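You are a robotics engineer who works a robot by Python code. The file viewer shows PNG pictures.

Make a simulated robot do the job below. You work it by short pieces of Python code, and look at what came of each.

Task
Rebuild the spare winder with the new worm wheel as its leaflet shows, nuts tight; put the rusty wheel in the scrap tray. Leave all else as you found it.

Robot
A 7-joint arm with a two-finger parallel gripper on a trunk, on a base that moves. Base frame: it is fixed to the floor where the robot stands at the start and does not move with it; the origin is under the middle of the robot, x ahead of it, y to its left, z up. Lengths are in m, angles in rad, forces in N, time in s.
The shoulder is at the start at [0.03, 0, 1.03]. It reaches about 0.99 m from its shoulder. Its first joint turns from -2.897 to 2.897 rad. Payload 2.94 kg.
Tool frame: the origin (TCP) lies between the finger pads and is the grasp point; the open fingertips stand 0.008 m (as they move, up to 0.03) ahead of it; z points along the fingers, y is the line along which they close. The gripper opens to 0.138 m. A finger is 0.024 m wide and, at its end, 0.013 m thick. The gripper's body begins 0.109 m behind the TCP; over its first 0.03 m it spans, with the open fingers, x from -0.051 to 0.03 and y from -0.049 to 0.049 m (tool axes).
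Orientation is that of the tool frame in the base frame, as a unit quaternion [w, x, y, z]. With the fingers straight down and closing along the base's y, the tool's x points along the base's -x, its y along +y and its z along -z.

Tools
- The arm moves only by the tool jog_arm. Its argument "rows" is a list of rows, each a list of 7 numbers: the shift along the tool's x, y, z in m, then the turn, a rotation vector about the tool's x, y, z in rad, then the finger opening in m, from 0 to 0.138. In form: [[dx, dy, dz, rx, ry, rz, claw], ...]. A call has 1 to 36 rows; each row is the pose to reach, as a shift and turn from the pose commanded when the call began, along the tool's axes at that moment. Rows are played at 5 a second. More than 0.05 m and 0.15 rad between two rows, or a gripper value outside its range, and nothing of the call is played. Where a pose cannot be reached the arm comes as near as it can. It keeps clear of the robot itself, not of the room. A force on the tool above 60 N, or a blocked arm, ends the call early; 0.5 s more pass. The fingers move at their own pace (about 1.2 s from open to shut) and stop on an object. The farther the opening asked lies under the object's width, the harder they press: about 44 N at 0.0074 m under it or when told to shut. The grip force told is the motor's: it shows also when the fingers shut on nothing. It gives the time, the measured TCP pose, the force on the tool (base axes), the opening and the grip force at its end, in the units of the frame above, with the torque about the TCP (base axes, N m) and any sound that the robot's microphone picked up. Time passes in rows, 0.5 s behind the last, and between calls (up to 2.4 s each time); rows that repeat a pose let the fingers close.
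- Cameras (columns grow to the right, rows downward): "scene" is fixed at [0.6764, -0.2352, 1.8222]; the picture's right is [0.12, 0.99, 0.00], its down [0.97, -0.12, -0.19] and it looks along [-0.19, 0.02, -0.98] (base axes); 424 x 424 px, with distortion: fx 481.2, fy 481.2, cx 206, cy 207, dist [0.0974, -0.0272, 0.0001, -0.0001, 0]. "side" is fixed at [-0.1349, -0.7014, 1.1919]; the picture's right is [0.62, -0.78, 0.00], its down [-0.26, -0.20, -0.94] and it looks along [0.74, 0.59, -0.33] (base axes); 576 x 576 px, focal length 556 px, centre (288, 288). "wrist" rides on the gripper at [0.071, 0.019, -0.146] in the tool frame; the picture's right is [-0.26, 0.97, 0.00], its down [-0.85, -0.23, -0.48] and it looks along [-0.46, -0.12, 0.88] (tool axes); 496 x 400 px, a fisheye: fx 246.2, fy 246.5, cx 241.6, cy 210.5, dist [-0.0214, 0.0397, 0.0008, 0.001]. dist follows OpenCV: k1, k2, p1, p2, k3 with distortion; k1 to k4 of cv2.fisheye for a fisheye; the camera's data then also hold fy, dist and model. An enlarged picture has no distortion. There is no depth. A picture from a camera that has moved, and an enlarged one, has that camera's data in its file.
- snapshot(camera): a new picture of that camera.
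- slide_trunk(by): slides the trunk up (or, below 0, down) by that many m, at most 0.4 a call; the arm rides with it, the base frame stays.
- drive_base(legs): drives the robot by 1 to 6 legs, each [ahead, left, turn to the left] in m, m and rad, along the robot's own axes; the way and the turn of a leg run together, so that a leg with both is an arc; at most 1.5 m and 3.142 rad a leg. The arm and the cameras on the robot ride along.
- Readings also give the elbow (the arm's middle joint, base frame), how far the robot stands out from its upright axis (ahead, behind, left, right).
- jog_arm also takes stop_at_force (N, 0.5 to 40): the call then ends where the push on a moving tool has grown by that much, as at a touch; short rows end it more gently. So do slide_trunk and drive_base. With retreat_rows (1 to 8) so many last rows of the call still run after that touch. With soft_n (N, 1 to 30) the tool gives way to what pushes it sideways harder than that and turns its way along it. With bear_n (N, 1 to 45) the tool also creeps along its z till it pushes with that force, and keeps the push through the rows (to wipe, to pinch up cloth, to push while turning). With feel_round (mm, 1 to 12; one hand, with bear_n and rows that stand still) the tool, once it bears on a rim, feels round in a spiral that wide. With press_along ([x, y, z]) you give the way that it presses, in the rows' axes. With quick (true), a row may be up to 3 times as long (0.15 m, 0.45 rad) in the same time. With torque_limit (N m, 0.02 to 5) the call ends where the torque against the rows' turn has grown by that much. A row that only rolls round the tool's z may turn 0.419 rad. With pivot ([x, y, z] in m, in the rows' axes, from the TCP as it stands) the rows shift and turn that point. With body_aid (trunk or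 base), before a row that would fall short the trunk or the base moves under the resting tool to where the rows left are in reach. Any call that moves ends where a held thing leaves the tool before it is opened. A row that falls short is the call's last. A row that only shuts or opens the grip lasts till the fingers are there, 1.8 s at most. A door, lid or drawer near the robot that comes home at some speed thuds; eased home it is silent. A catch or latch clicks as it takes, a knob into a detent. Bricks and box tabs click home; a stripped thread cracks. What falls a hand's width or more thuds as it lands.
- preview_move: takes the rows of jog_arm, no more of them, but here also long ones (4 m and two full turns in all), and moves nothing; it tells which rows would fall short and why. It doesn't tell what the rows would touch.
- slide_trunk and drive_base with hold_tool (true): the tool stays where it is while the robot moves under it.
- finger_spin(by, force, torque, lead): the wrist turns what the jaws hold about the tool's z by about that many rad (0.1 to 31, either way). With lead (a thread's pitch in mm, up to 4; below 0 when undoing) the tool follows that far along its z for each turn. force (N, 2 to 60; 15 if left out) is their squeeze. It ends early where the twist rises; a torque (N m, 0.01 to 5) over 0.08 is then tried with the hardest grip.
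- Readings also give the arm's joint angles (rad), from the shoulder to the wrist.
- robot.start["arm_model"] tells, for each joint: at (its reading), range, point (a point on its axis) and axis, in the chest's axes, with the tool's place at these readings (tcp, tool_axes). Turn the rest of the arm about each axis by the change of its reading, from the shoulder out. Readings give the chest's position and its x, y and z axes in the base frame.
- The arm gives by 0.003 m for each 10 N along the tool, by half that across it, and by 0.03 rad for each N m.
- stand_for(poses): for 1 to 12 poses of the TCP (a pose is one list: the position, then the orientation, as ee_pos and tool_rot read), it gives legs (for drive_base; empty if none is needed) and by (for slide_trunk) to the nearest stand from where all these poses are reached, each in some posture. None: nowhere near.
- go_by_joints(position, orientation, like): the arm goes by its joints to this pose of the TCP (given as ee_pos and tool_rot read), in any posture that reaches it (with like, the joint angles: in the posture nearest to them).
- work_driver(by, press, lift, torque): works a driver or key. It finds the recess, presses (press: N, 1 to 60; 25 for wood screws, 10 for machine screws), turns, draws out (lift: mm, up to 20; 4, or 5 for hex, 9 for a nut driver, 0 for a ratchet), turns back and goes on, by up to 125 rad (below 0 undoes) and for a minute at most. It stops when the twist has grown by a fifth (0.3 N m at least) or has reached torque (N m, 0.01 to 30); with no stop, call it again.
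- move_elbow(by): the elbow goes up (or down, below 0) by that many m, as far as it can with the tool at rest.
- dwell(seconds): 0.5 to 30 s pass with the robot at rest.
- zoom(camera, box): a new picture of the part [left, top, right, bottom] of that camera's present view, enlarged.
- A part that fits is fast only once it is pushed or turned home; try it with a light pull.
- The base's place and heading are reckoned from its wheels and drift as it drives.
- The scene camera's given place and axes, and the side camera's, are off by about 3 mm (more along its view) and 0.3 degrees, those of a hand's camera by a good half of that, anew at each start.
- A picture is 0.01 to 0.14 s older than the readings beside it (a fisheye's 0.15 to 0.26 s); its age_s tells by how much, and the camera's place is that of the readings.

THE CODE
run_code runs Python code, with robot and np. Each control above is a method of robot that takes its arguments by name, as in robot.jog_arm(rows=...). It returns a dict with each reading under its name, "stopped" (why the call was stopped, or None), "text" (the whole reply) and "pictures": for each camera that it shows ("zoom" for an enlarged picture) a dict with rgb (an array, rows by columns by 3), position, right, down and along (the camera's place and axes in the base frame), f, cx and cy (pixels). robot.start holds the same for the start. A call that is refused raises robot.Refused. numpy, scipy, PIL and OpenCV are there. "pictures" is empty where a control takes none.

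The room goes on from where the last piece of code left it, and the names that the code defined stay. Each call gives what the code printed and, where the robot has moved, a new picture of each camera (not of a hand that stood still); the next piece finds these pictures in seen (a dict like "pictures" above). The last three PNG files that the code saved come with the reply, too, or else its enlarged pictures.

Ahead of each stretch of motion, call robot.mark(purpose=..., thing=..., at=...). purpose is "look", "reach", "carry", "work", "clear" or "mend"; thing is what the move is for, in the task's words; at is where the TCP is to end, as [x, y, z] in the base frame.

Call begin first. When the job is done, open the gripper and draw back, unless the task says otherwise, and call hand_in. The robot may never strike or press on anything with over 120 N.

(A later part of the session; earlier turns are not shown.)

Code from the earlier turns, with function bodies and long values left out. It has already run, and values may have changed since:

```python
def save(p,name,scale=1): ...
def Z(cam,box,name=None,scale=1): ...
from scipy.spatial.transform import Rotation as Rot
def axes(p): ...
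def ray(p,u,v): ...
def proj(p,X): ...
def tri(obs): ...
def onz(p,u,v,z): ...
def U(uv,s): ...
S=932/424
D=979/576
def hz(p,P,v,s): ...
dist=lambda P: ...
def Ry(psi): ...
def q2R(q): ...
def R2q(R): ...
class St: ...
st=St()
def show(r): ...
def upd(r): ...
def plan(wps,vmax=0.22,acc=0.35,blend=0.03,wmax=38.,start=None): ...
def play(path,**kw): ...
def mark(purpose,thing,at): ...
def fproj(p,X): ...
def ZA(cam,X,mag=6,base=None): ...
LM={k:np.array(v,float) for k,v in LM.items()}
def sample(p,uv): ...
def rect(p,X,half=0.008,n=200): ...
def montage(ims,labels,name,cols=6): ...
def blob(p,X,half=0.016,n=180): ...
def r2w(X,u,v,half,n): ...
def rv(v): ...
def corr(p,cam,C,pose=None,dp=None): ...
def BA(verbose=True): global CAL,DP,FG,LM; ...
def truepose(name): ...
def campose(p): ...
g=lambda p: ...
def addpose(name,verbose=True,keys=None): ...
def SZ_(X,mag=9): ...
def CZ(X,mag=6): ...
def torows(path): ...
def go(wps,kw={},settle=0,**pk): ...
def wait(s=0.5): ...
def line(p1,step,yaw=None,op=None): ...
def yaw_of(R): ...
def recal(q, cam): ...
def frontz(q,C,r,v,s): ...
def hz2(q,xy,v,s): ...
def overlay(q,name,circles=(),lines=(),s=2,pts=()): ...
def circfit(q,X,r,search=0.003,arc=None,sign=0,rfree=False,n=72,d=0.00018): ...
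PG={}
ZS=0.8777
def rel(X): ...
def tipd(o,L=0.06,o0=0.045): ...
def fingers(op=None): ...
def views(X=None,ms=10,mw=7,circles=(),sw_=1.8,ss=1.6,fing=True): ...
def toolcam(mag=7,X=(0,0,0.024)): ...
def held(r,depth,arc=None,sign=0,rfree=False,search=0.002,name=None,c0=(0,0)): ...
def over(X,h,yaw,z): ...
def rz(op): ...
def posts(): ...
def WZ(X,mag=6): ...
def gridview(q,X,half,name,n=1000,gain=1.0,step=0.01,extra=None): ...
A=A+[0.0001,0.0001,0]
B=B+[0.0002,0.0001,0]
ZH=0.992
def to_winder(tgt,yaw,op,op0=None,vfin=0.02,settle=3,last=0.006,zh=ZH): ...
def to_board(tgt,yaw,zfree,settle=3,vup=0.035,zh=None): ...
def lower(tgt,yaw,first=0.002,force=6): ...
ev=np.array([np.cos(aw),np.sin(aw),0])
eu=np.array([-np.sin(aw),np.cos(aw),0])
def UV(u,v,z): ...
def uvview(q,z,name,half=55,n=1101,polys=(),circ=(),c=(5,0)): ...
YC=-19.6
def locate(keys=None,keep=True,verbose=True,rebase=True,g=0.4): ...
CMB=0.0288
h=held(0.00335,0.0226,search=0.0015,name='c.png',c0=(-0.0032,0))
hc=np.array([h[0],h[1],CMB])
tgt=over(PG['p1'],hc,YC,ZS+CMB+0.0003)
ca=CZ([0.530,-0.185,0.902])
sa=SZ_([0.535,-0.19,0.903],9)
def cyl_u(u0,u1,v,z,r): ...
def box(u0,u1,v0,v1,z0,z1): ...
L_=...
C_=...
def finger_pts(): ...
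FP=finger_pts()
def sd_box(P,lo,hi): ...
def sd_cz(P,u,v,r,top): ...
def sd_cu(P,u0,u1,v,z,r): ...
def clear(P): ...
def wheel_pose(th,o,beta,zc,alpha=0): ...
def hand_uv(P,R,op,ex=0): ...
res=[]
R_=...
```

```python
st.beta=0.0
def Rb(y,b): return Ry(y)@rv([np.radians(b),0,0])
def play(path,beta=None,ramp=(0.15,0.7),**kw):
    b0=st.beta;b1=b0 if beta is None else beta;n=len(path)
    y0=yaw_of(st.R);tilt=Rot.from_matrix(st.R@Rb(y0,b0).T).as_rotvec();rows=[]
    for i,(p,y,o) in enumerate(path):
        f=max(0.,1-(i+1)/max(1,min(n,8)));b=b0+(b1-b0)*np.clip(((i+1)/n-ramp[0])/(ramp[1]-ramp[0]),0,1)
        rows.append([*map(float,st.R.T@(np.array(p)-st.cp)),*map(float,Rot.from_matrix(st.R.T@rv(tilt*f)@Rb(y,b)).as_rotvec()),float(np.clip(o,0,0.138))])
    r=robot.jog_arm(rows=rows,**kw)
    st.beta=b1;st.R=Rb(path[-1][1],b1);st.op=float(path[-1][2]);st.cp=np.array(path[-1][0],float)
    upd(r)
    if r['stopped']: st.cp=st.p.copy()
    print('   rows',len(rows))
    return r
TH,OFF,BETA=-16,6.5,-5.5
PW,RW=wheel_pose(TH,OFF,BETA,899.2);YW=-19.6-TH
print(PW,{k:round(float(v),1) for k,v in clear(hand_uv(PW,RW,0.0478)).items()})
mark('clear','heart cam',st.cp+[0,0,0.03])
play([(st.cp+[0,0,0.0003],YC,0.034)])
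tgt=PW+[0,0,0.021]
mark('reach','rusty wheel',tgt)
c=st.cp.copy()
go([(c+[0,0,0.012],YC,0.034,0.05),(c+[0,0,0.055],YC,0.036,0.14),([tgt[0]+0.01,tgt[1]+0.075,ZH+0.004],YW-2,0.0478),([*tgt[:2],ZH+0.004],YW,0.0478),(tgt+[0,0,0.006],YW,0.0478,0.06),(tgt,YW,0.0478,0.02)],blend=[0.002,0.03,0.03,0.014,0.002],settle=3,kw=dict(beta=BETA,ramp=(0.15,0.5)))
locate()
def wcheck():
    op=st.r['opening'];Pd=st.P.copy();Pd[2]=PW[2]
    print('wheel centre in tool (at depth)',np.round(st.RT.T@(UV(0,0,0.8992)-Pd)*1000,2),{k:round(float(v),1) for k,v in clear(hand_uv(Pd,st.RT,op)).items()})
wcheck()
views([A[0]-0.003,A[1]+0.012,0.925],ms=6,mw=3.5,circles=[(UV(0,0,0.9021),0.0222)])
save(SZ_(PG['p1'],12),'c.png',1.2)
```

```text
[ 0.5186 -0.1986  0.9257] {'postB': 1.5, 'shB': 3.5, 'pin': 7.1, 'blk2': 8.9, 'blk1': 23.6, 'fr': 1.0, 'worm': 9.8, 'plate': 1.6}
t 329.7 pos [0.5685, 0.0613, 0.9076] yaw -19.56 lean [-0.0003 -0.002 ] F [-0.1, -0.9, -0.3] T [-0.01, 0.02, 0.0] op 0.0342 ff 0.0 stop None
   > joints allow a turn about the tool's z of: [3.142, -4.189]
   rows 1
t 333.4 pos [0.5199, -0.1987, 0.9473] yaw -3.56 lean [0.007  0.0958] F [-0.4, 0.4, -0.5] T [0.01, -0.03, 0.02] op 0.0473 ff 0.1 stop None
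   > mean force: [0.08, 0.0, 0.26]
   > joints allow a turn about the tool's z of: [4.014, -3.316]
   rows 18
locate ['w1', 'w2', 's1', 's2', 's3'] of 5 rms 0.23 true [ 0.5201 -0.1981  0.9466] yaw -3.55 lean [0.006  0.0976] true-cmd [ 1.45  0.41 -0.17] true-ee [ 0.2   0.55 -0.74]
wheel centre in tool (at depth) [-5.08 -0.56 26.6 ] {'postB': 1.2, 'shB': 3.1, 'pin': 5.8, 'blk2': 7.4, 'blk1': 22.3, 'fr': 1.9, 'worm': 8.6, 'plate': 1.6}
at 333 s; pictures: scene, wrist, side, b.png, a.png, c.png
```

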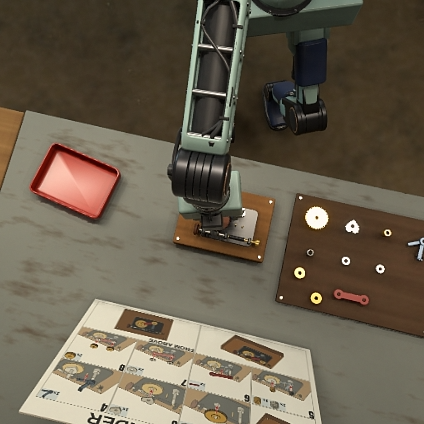

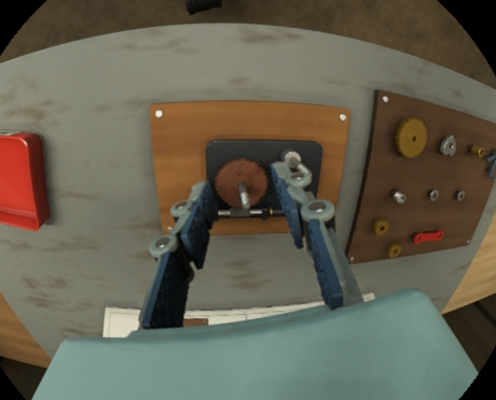

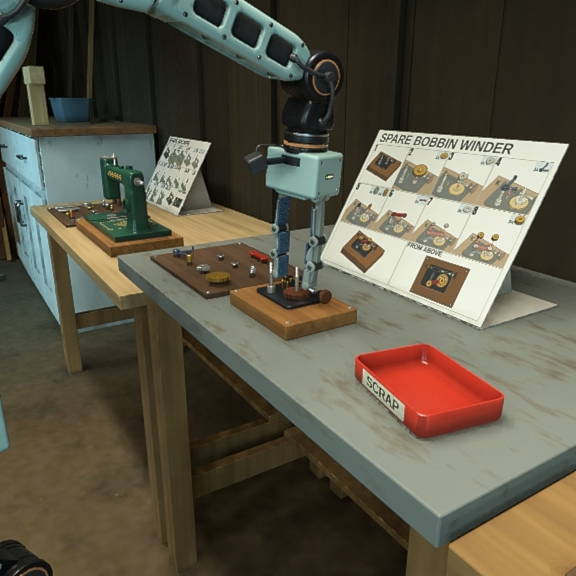

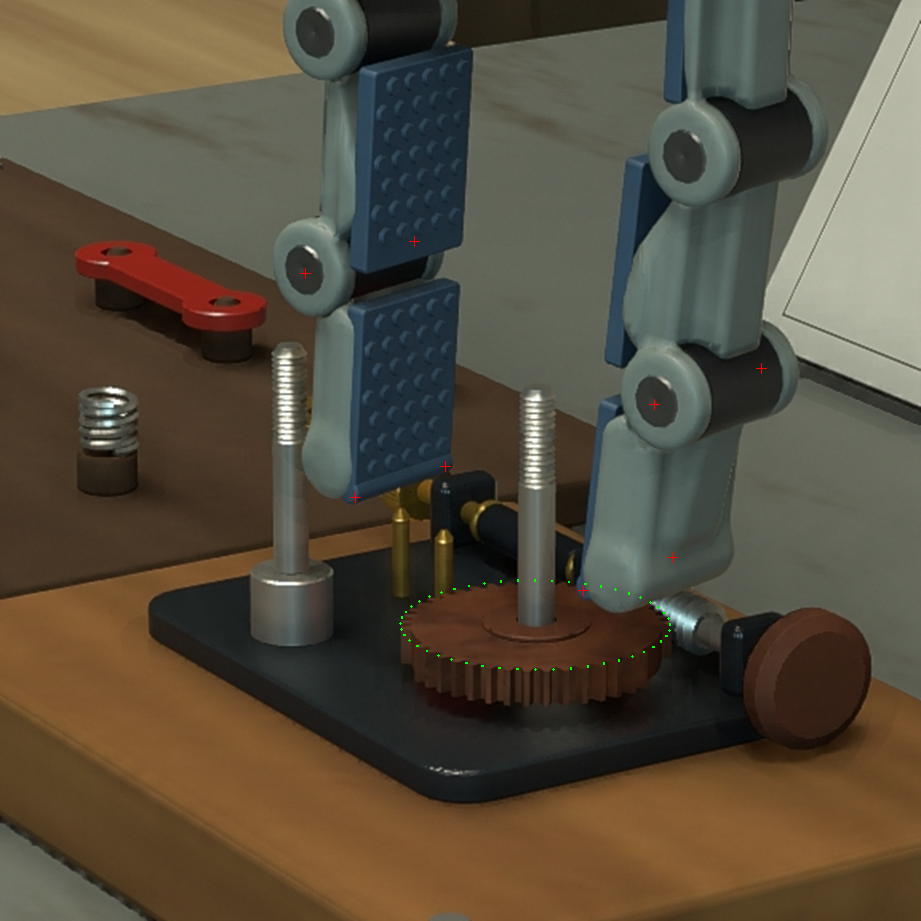

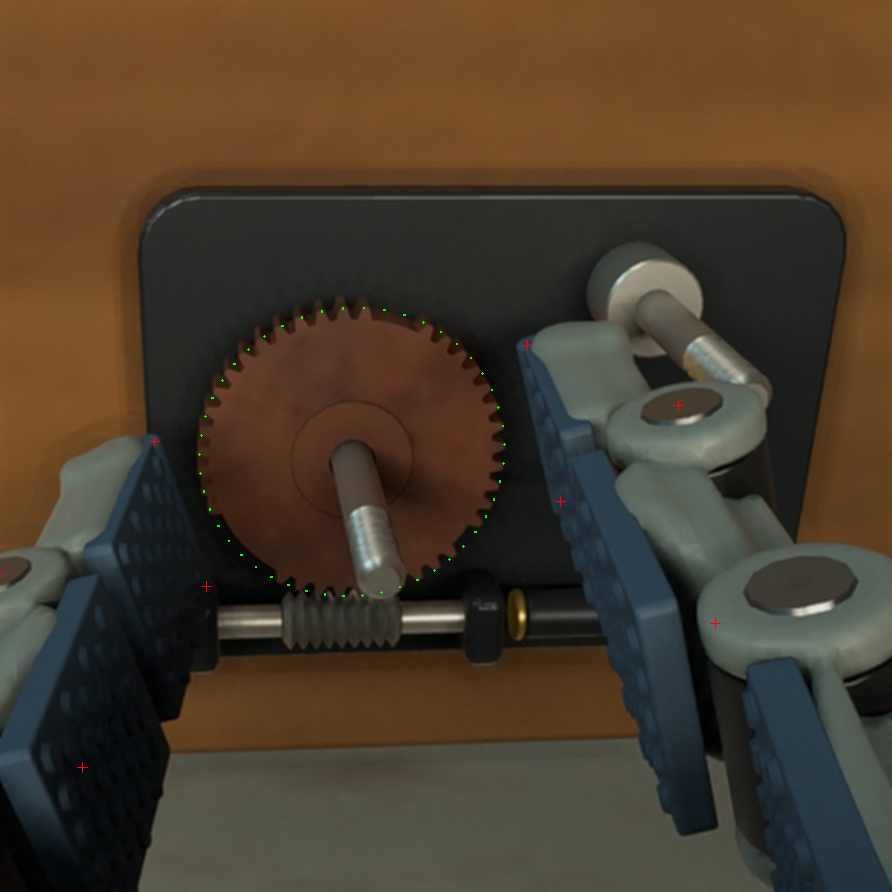

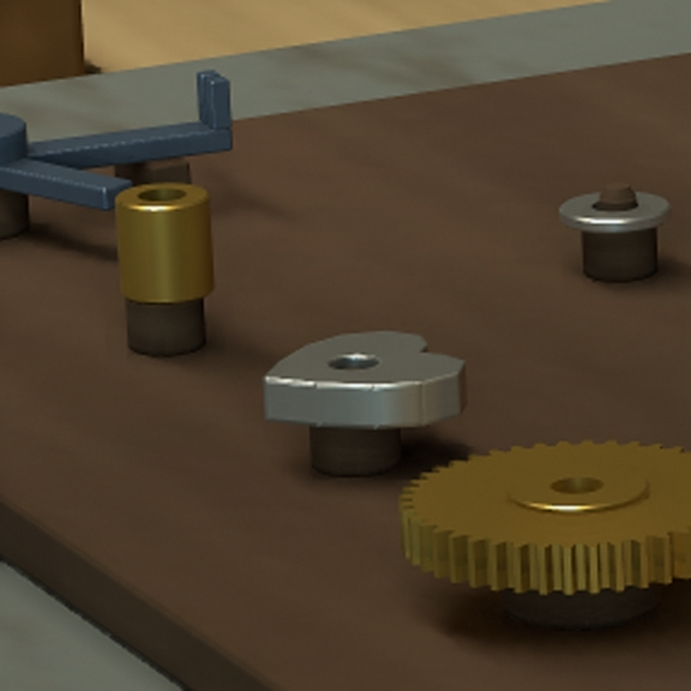

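```python
tgt=PW+[0.0003,0,-0.0005]
mark('reach','rusty wheel',tgt)
zs=[0.0205,0.018,0.0145,0.011,0.0075,0.0045,0.002,0.0006,0,0,0]
play([(tgt+[0,0,z],YW,0.0478) for z in zs],stop_at_force=4)
locate(rebase=False,keep=False);wcheck()
views([A[0]-0.003,A[1]+0.012,0.915],ms=6,mw=3.5,circles=[(UV(0,0,0.9021),0.0222)])
```

```text
t 335.8 pos [0.5188, -0.1986, 0.9265] yaw -3.56 lean [0.007  0.0958] F [-0.2, 0.9, -0.1] T [-0.04, 0.05, 0.0] op 0.0473 ff 0.1 stop None
   > mean force: [-0.13, 0.0, 0.42]
   > joints allow a turn about the tool's z of: [4.014, -3.316]
   rows 11
locate ['w1', 'w2', 's1', 's2', 's3'] of 5 rms 0.14 true [ 0.519  -0.1982  0.9259] yaw -3.53 lean [0.006  0.0975] true-cmd [0.03 0.37 0.66] true-ee [ 0.18  0.41 -0.61]
wheel centre in tool (at depth) [-6.19 -0.44 26.61] {'postB': 1.5, 'shB': 3.3, 'pin': 6.9, 'blk2': 8.5, 'blk1': 23.4, 'fr': 1.6, 'worm': 9.6, 'plate': 1.6}
at 336 s; pictures: scene, wrist, side, b.png, a.png
```

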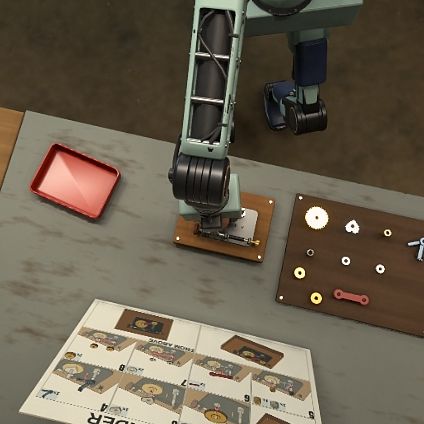

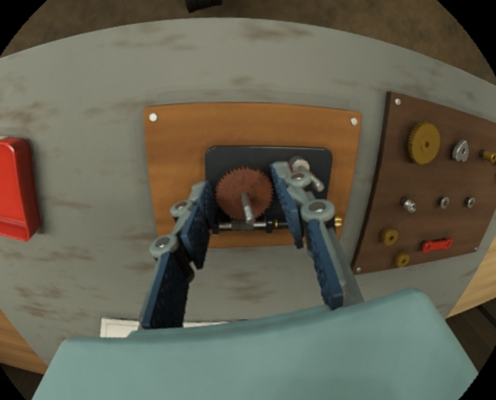

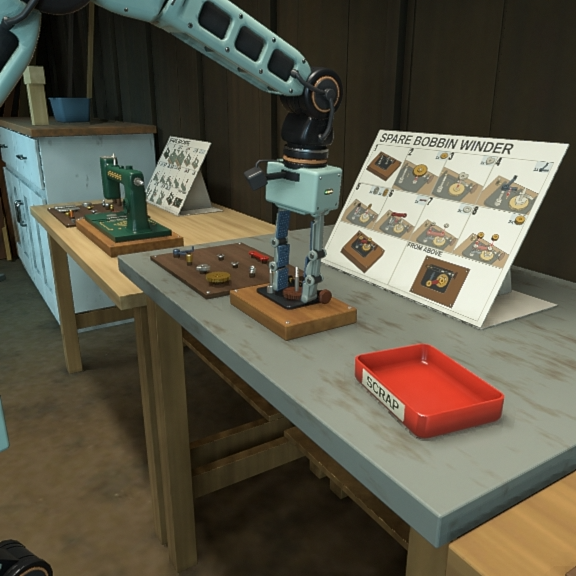

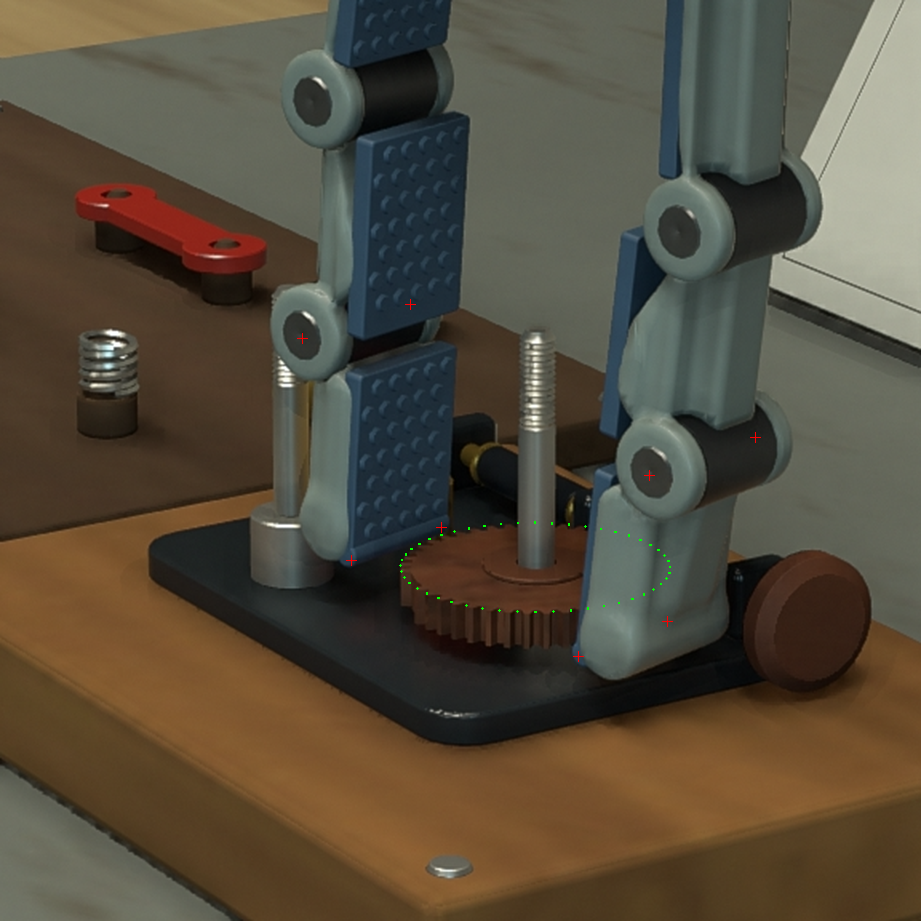

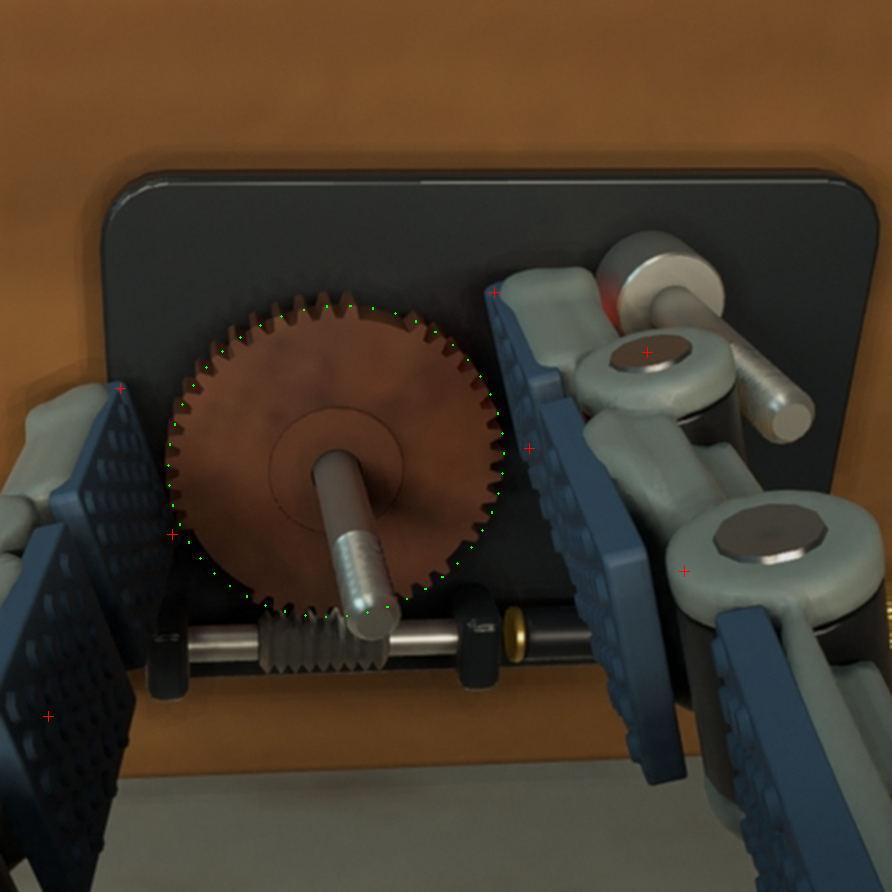

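```python
c=st.cp+[0,-0.0002,-0.0008]
play([(c,YW,0.0478),(c,YW,0.0478),(c,YW,0.0395),(c,YW,0.0395)])
locate(rebase=False,keep=False);P_WHEEL=st.P.copy();R_WHEEL=st.RT.copy();print('wheel centre in tool',np.round(st.RT.T@(UV(0,0,0.899)-st.P)*1000,2))
assert st.r['finger_force']>10
mark('carry','rusty wheel',c+[0,0,0.016])
play([(c+[0,0,z],YW,0.0395) for z in(0.0015,0.004,0.008,0.012,0.016,0.016)],stop_at_force=10)
locate(rebase=False,keep=False)
dz=st.P[2]-P_WHEEL[2]
views([A[0],A[1],0.92],ms=7,mw=3.5,circles=[(UV(0,0,0.9021+dz),0.0222),(UV(0,0,0.896+dz),0.0222)],fing=False)
```

```text
t 336.9 pos [0.5194, -0.1987, 0.9261] yaw -3.56 lean [0.007  0.0958] F [0.0, 0.7, 1.4] T [0.0, -0.03, -0.03] op 0.042 ff 10.5 stop None
   > mean force: [0.04, 0.21, -0.21]
   > joints allow a turn about the tool's z of: [4.014, -3.316]
   rows 4
locate ['w1', 'w2', 's1', 's2', 's3'] of 5 rms 0.15 true [ 0.5189 -0.199   0.925 ] yaw -3.53 lean [0.0064 0.0979] true-cmd [-0.05 -0.28  0.58] true-ee [-0.51 -0.35 -1.09]
wheel centre in tool [-6.22  0.45 26.18]
t 338.3 pos [0.5189, -0.199, 0.9408] yaw -3.56 lean [0.007  0.0958] F [-0.3, -0.2, -0.4] T [0.02, 0.01, 0.02] op 0.042 ff 10.4 stop None
   > joints allow a turn about the tool's z of: [4.014, -3.316]
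   rows 6
locate ['w1', 'w2', 's1', 's2', 's3'] of 5 rms 0.17 true [ 0.5187 -0.1986  0.9393] yaw -3.54 lean [0.006  0.0973] true-cmd [-0.2   0.12 -1.13] true-ee [-0.16  0.36 -1.5 ]
at 338 s; pictures: scene, wrist, side, b.png, a.png
```

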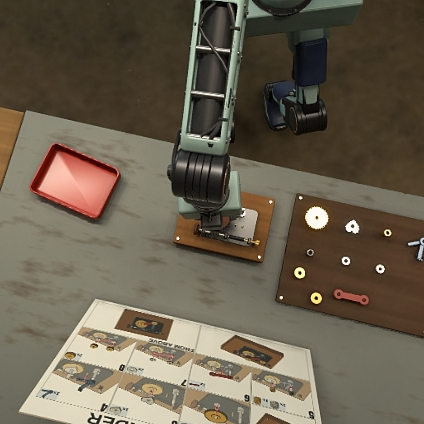

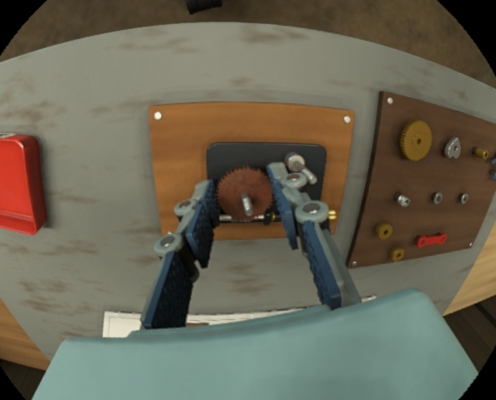

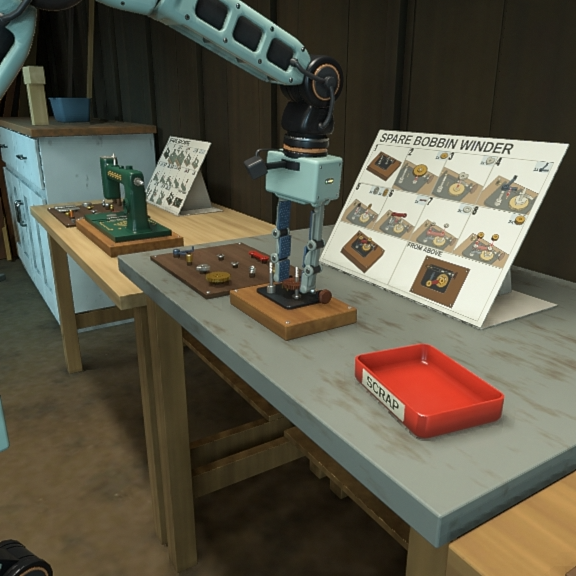

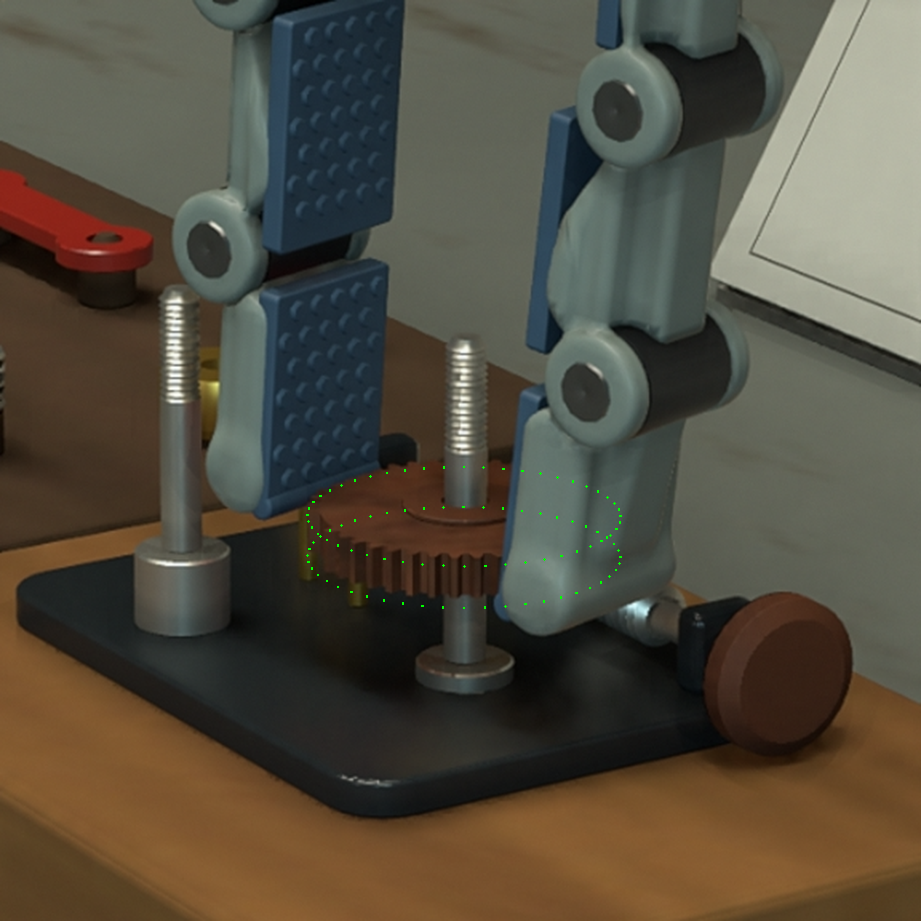

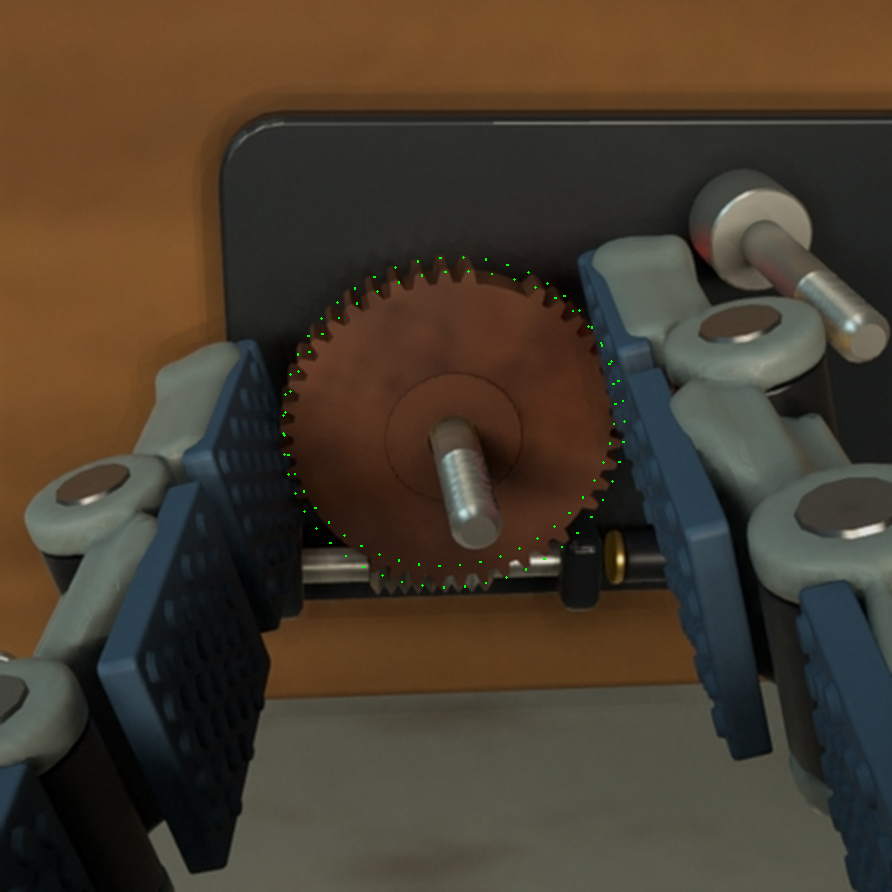

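```python
tc=CZ([0.403,-0.469,0.88],3.6);ts=SZ_([0.403,-0.469,0.875],3.2)
save(tc,'a.png',2.2);save(ts,'b.png',1.7)
```

```text
at 338 s; pictures: a.png, b.png
```

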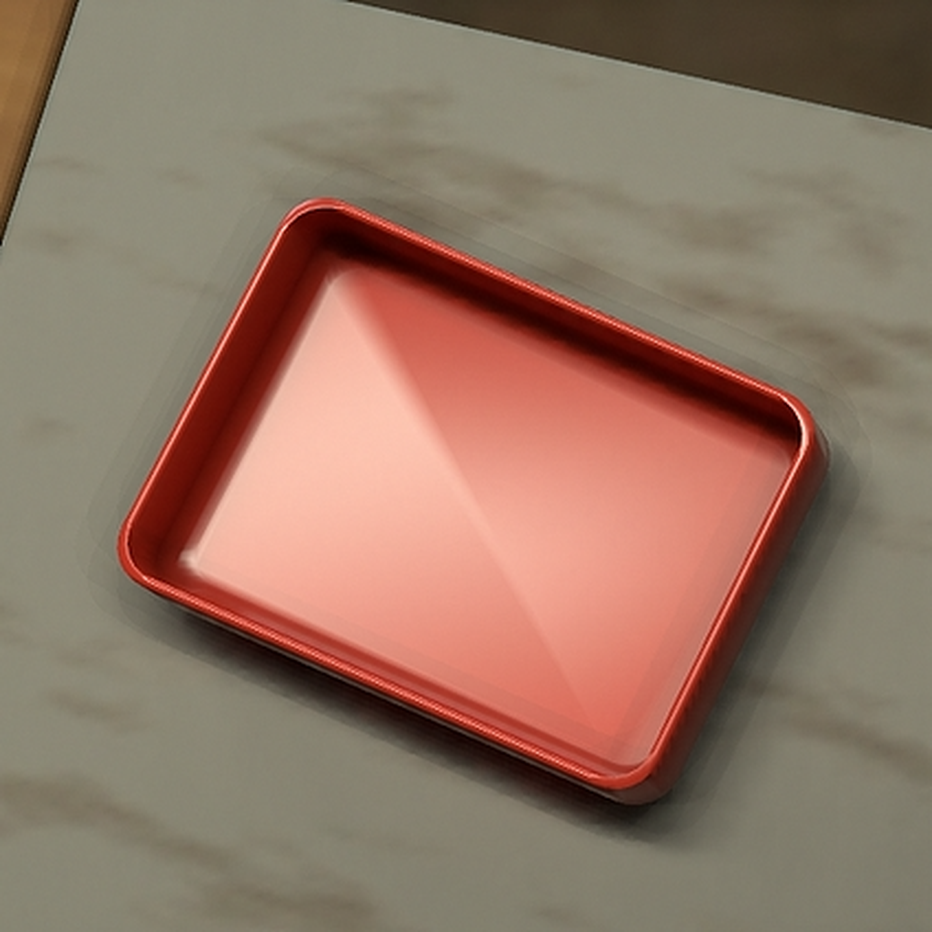

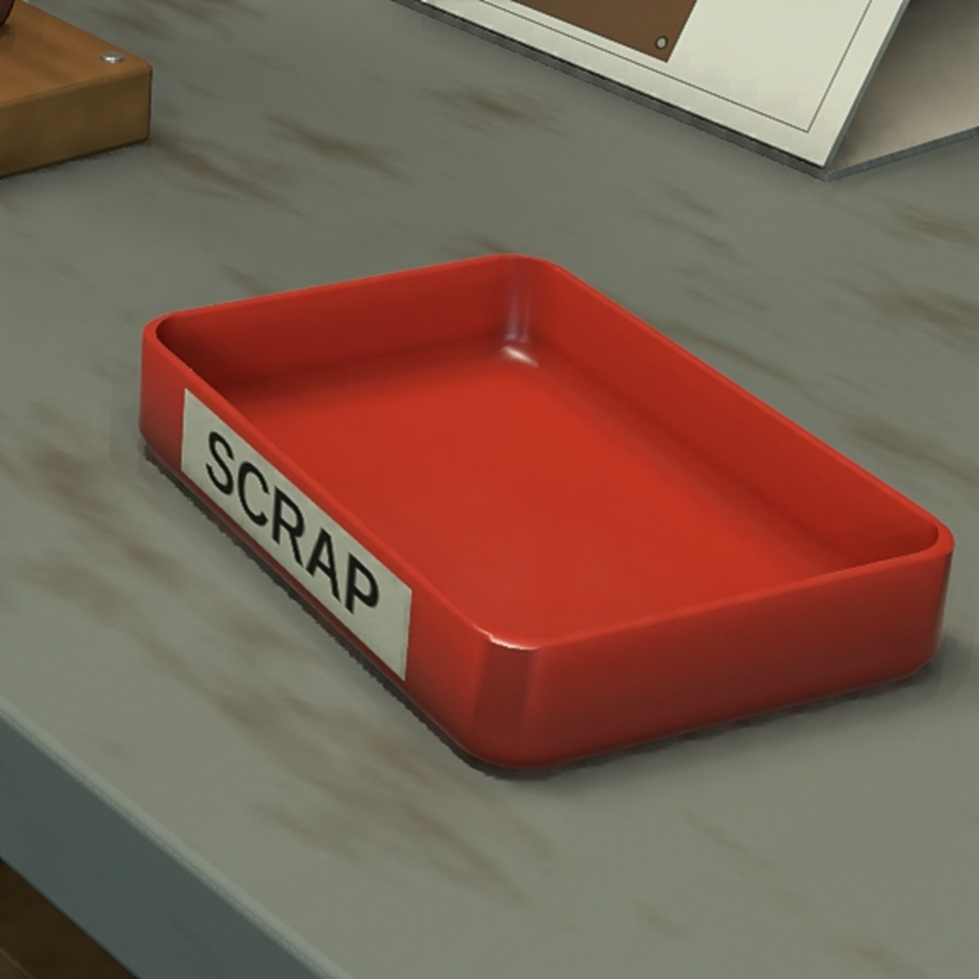

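```python
cs=[tri([(tc,*U(a_,S)),(ts,*U(b_,D))]) for a_,b_ in[((305,207),(505,645)),((803,410),(152,325)),((640,778),(525,256)),((127,565),(946,535))]]
for c_ in cs: print(c_)
TR=np.mean([c_[0] for c_ in cs],0)
print('tray',TR,'foot',hz2(ts,cs[0][0][:2],765,D),'table at the winder',hz2(ts,UV(0,0,0)[:2]*0+LM['w3'][:2]+0.0075*(ev-eu)[:2],141,D))
tgt=np.array([TR[0]-0.004,TR[1],0.8645+0.031+0.007])
mark('carry','rusty wheel',tgt)
c=st.cp.copy();op=st.op
go([([c[0],c[1],0.977],YW,op,0.03),([c[0],c[1],0.995],YW,op,0.08),([0.485,-0.285,0.995],YW-6,op),([tgt[0],tgt[1],0.965],YW-15,op),(tgt,YW-15,op,0.07)],blend=[0.002,0.014,0.03,0.025],vmax=0.18)
save(SZ_(st.p-[0,0,0.025],5),'b.png',1.5)
```

```text
(array([ 0.3316, -0.5045,  0.8896]), [1.08, 1.08])
(array([ 0.4014, -0.3835,  0.8916]), [0.46, 0.46])
(array([ 0.4904, -0.432 ,  0.8902]), [0.74, 0.74])
(array([ 0.4208, -0.5549,  0.8903]), [0.22, 0.22])
tray [ 0.411  -0.4687  0.8904] foot 0.8637554030173891 table at the winder 0.8615507396277512
t 342.8 pos [0.4081, -0.4687, 0.9041] yaw -18.09 lean [0.0286 0.0906] F [0.8, -0.1, -0.8] T [-0.02, 0.01, 0.0] op 0.042 ff 10.9 stop None
   > joints allow a turn about the tool's z of: [3.84, -2.793]
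   rows 20
at 343 s; pictures: scene, wrist, side, b.png
```

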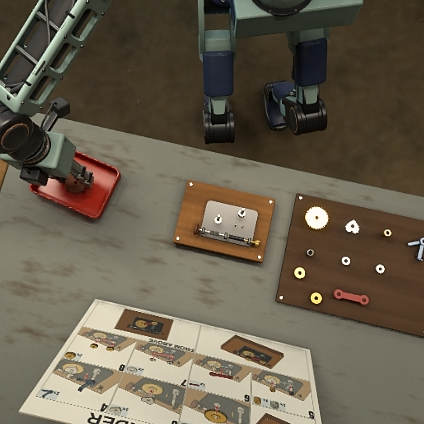

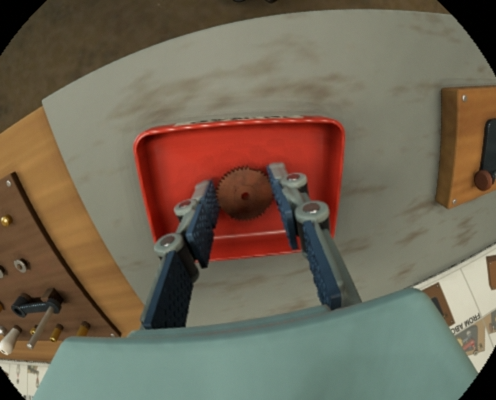

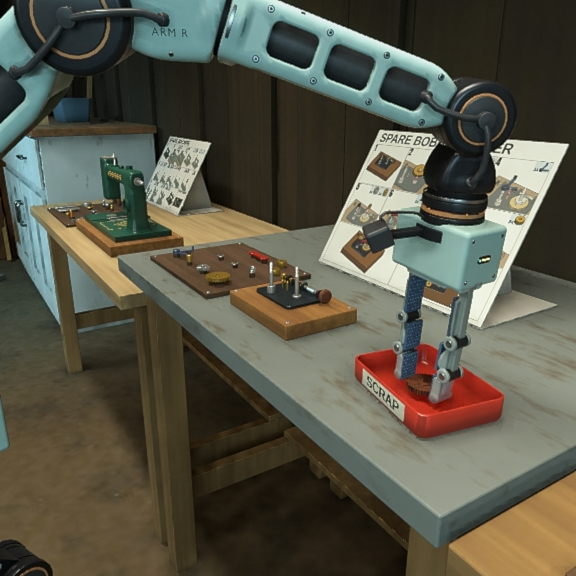

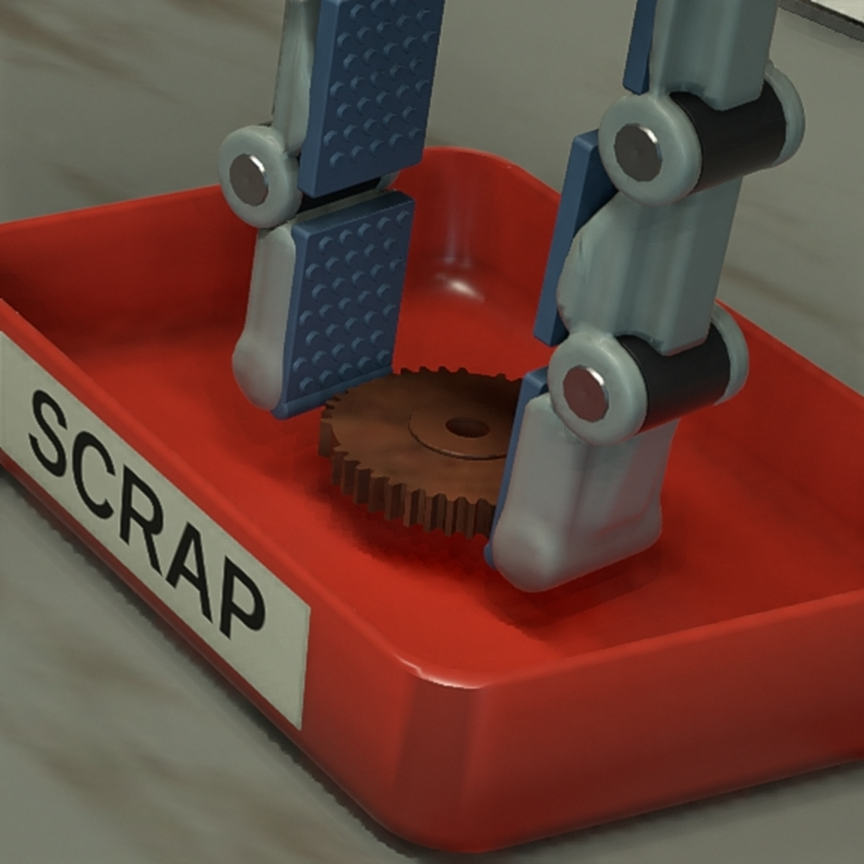

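```python
c=st.cp.copy();op=st.op
mark('carry','rusty wheel',c-[0,0,0.008])
r=play([(c-[0,0,z],YW-15,op) for z in(0.002,0.004,0.0055,0.007,0.008,0.009,0.010,0.011)],stop_at_force=2.5)
w=robot.snapshot(camera='wrist')['pictures']['wrist'];Pc,Rc=campose(w);print(Pc,st.p)
hW=R_WHEEL.T@(UV(0,0,0.899)-P_WHEEL);C=Pc+Rc@hW
q=SZ_(C,8);overlay(q,'b.png',[(C+[0,0,0.003],0.0222),(C-[0,0,0.003],0.0222),(C+[0,0,0.004],0.0087)],s=1.6)
```

```text
t 344.8 pos [0.4071, -0.4707, 0.8959] yaw -18.32 lean [0.0281 0.0866] F [-0.4, 0.1, 0.3] T [0.02, 0.03, 0.0] op 0.042 ff 10.6 stop stopped in row 8: the force on the tool changed by as much as was asked; the commanded pose now lies on the row's line, as far along as the tool got
   > joints allow a turn about the tool's z of: [3.84, -2.793]
   > stopped in row 8: the force on the tool changed by as much as was asked; the commanded pose now lies on the row's line, as far along as the tool got
   rows 8
[ 0.4082 -0.4691  0.8951] [ 0.4071 -0.4707  0.8959]
at 345 s; pictures: scene, wrist, side, b.png
```

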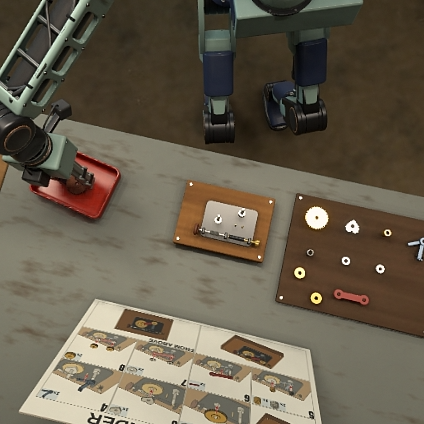

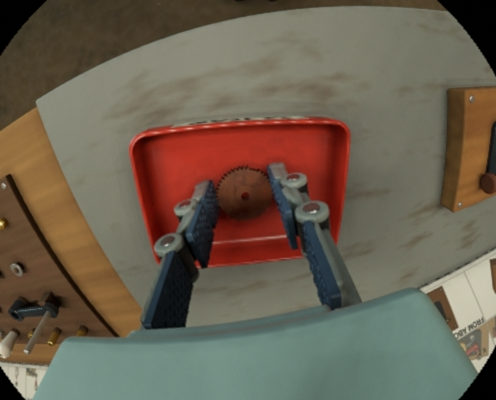

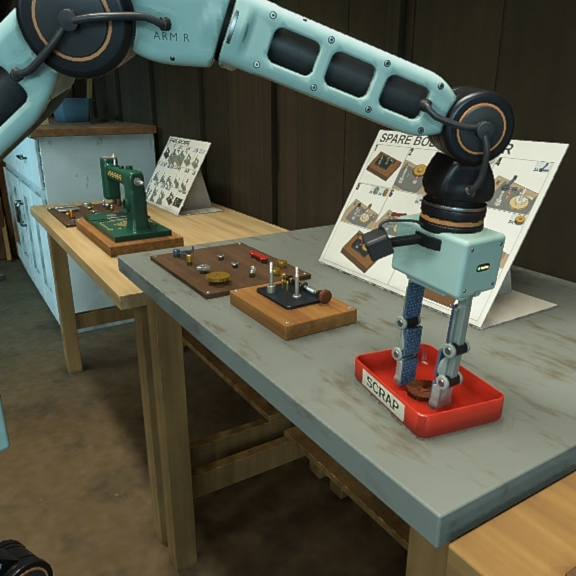

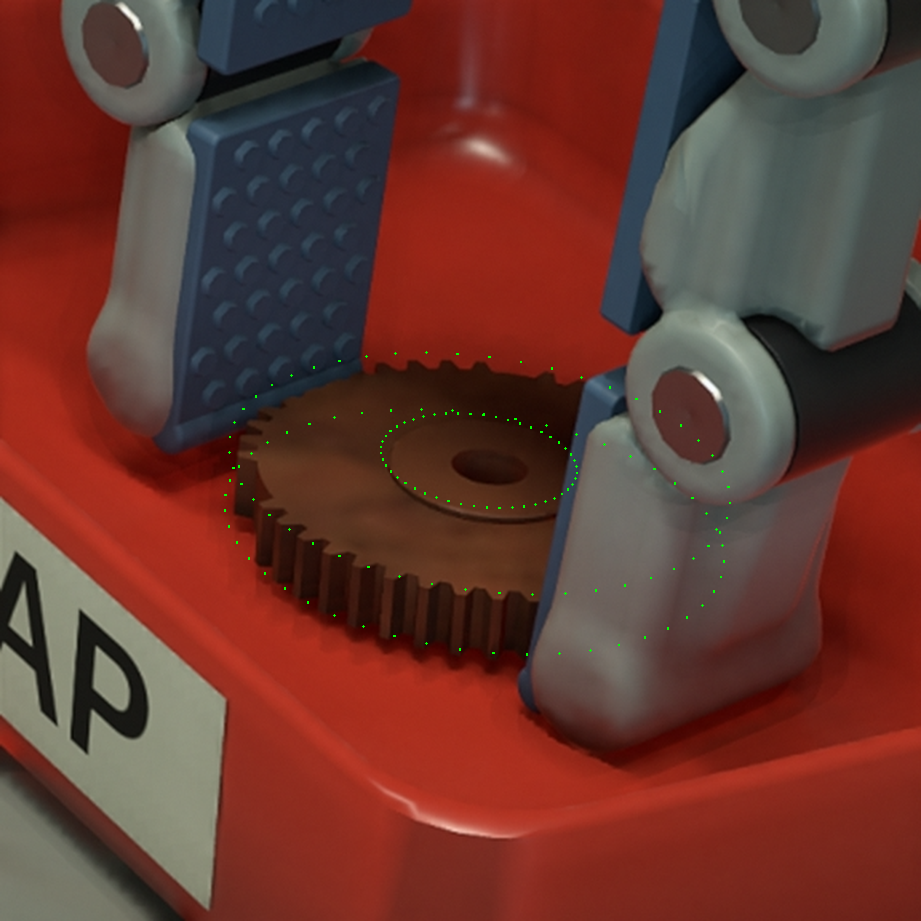

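```python
st.cp=np.array([c[0],c[1],0.8948])
qc=CZ([0.542,-0.003,0.886]);qs=SZ_([0.542,-0.003,0.884],12)
cb,rb,_=circfit(qc,[0.542,-0.0035,0.8865],0.0033,0.003,sign=-1,rfree=True);print(cb,rb)
cs_,rs_,_=circfit(qs,cb,0.0033,0.003,sign=-1);print(cs_)
X,e=tri([(qc,*proj(qc,cb)),(qs,*proj(qs,cs_))]);print(X,e)
WN=X.copy()
C_=[(WN,0.0033),(WN,0.0087),(WN-[0,0,0.0011],0.0222),(WN-[0,0,0.0072],0.0222)]
overlay(qc,'a.png',C_,s=2.2);overlay(qs,'b.png',C_,s=1.6)
q=SZ_(UV(0,0,0.9),12);overlay(q,'c.png',[(UV(0,0,0.8950),0.007),(UV(0,0,0.8924),0.007)],s=1.3)
```

```text
[ 0.542  -0.0036  0.8865] 0.0033
[ 0.5431 -0.0029  0.8865]
[ 0.5421 -0.0038  0.8869] [0.06, 0.06]
at 345 s; pictures: a.png, b.png, c.png
```

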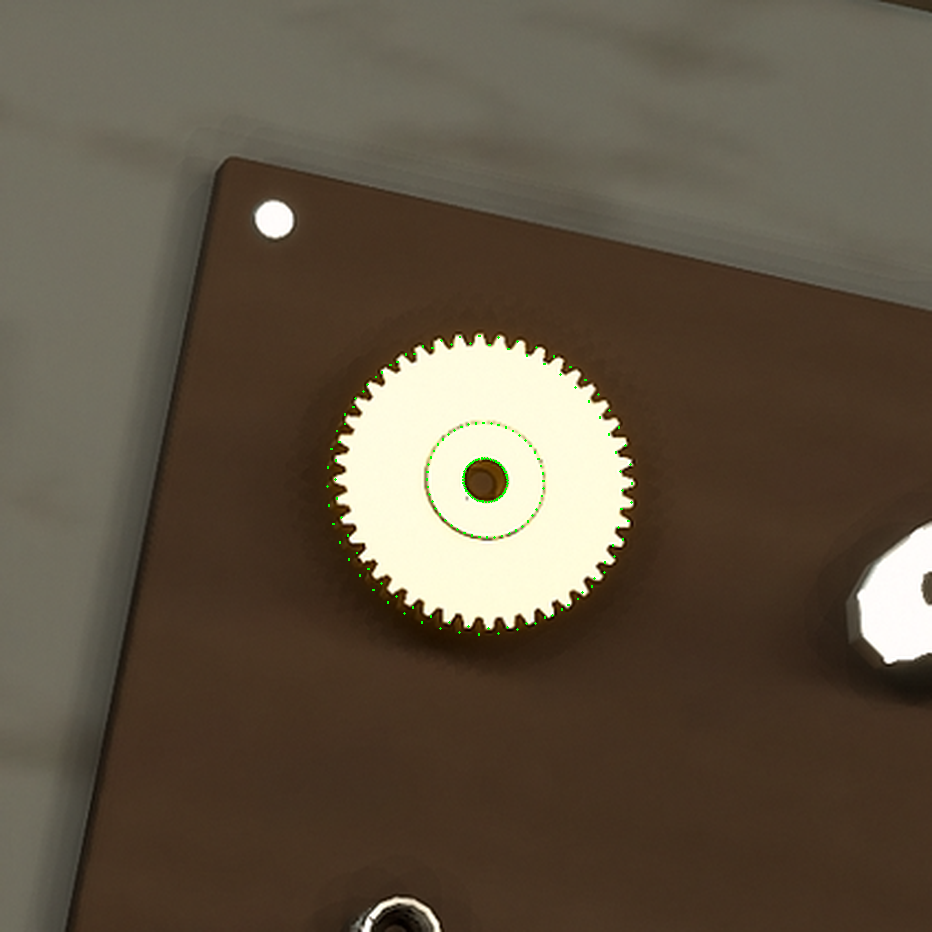

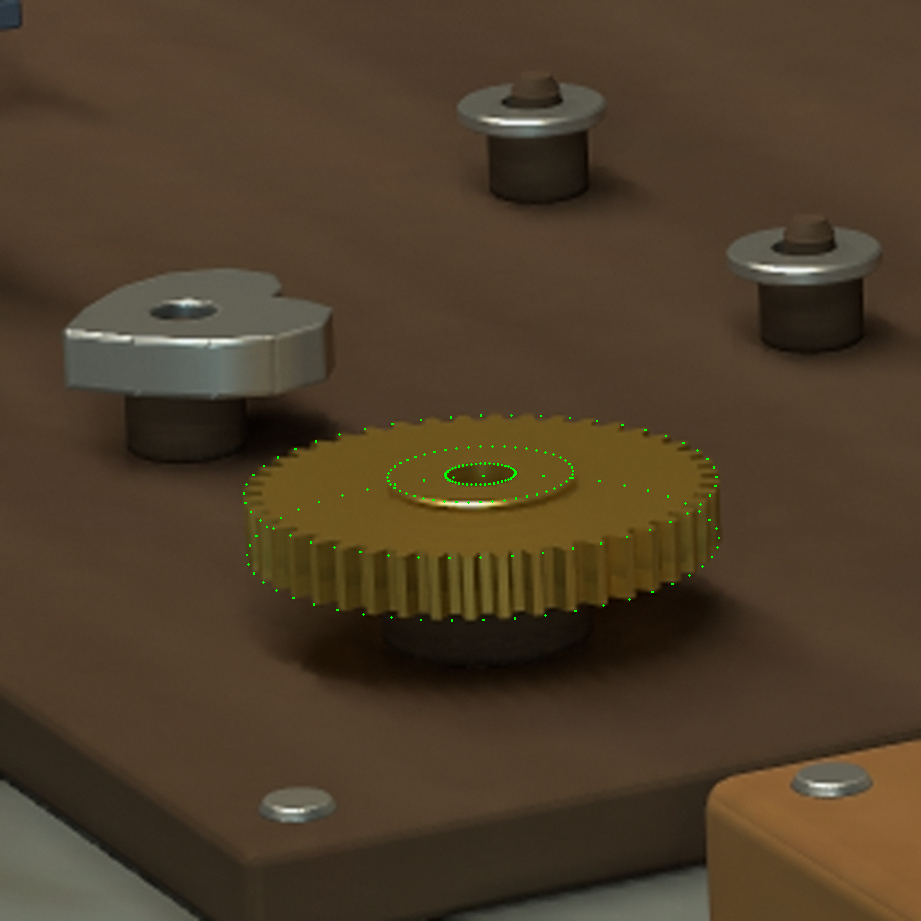

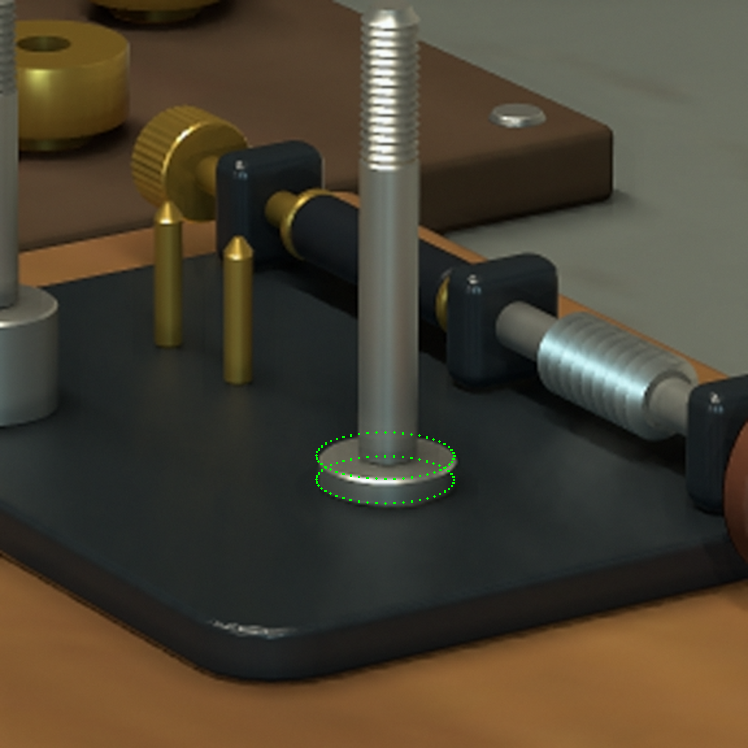

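```python
ZS=0.8787
mark('clear','rusty wheel',st.cp+[0,0,0.04])
play([(st.cp+[0,0,0.0005],YW-15,0.052)])
hW=np.array([-0.0064,0.0,0.0261]);WMID=WN-[0,0,0.00415]
tgt=WMID-Rb(YW,BETA)@hW+[0,0,0.002]
mark('reach','new worm wheel',tgt)
c=st.cp.copy()
go([(c+[0,0,0.012],YW-15,0.052,0.05),(c+[0,0,0.075],YW-14,0.052,0.15),([0.465,-0.26,0.997],YW-6,0.052),([0.515,-0.09,0.997],YW,0.053),([*tgt[:2],0.965],YW,0.053),(tgt+[0,0,0.007],YW,0.053,0.07),(tgt,YW,0.053,0.02)],blend=[0.002,0.03,0.05,0.03,0.02,0.002],settle=3)
locate()
print('wheel centre in tool',np.round(st.RT.T@(WMID-st.P)*1000,2))
views(WN+[0,0,0.005],ms=7,mw=3.5,circles=[(WN,0.0033),(WN-[0,0,0.0011],0.0222)])
save(CZ(TR,3.6),'c.png',1.3)
```

```text
t 345.4 pos [0.407, -0.4706, 0.8961] yaw -18.32 lean [0.0281 0.0866] F [0.5, 0.0, -0.2] T [-0.03, -0.02, 0.01] op 0.0518 ff 0.7 stop None
   > joints allow a turn about the tool's z of: [3.84, -2.793]
   rows 1
t 350.0 pos [0.5346, -0.0059, 0.9107] yaw -3.55 lean [0.003  0.0959] F [0.1, 1.0, -0.1] T [0.0, 0.0, 0.02] op 0.0524 ff 0.1 stop None
   > mean force: [-0.04, -0.05, -0.24]
   > joints allow a turn about the tool's z of: [3.142, -3.84]
   rows 23
locate ['w2', 's1', 's2', 's4'] of 4 rms 0.10 true [ 0.5346 -0.0051  0.9099] yaw -3.57 lean [0.0023 0.0975] true-cmd [-0.93  0.79 -0.88] true-ee [ 0.02  0.84 -0.82]
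wheel centre in tool [-7.49 -0.88 27.11]
at 350 s; pictures: scene, wrist, side, b.png, a.png, c.png
```

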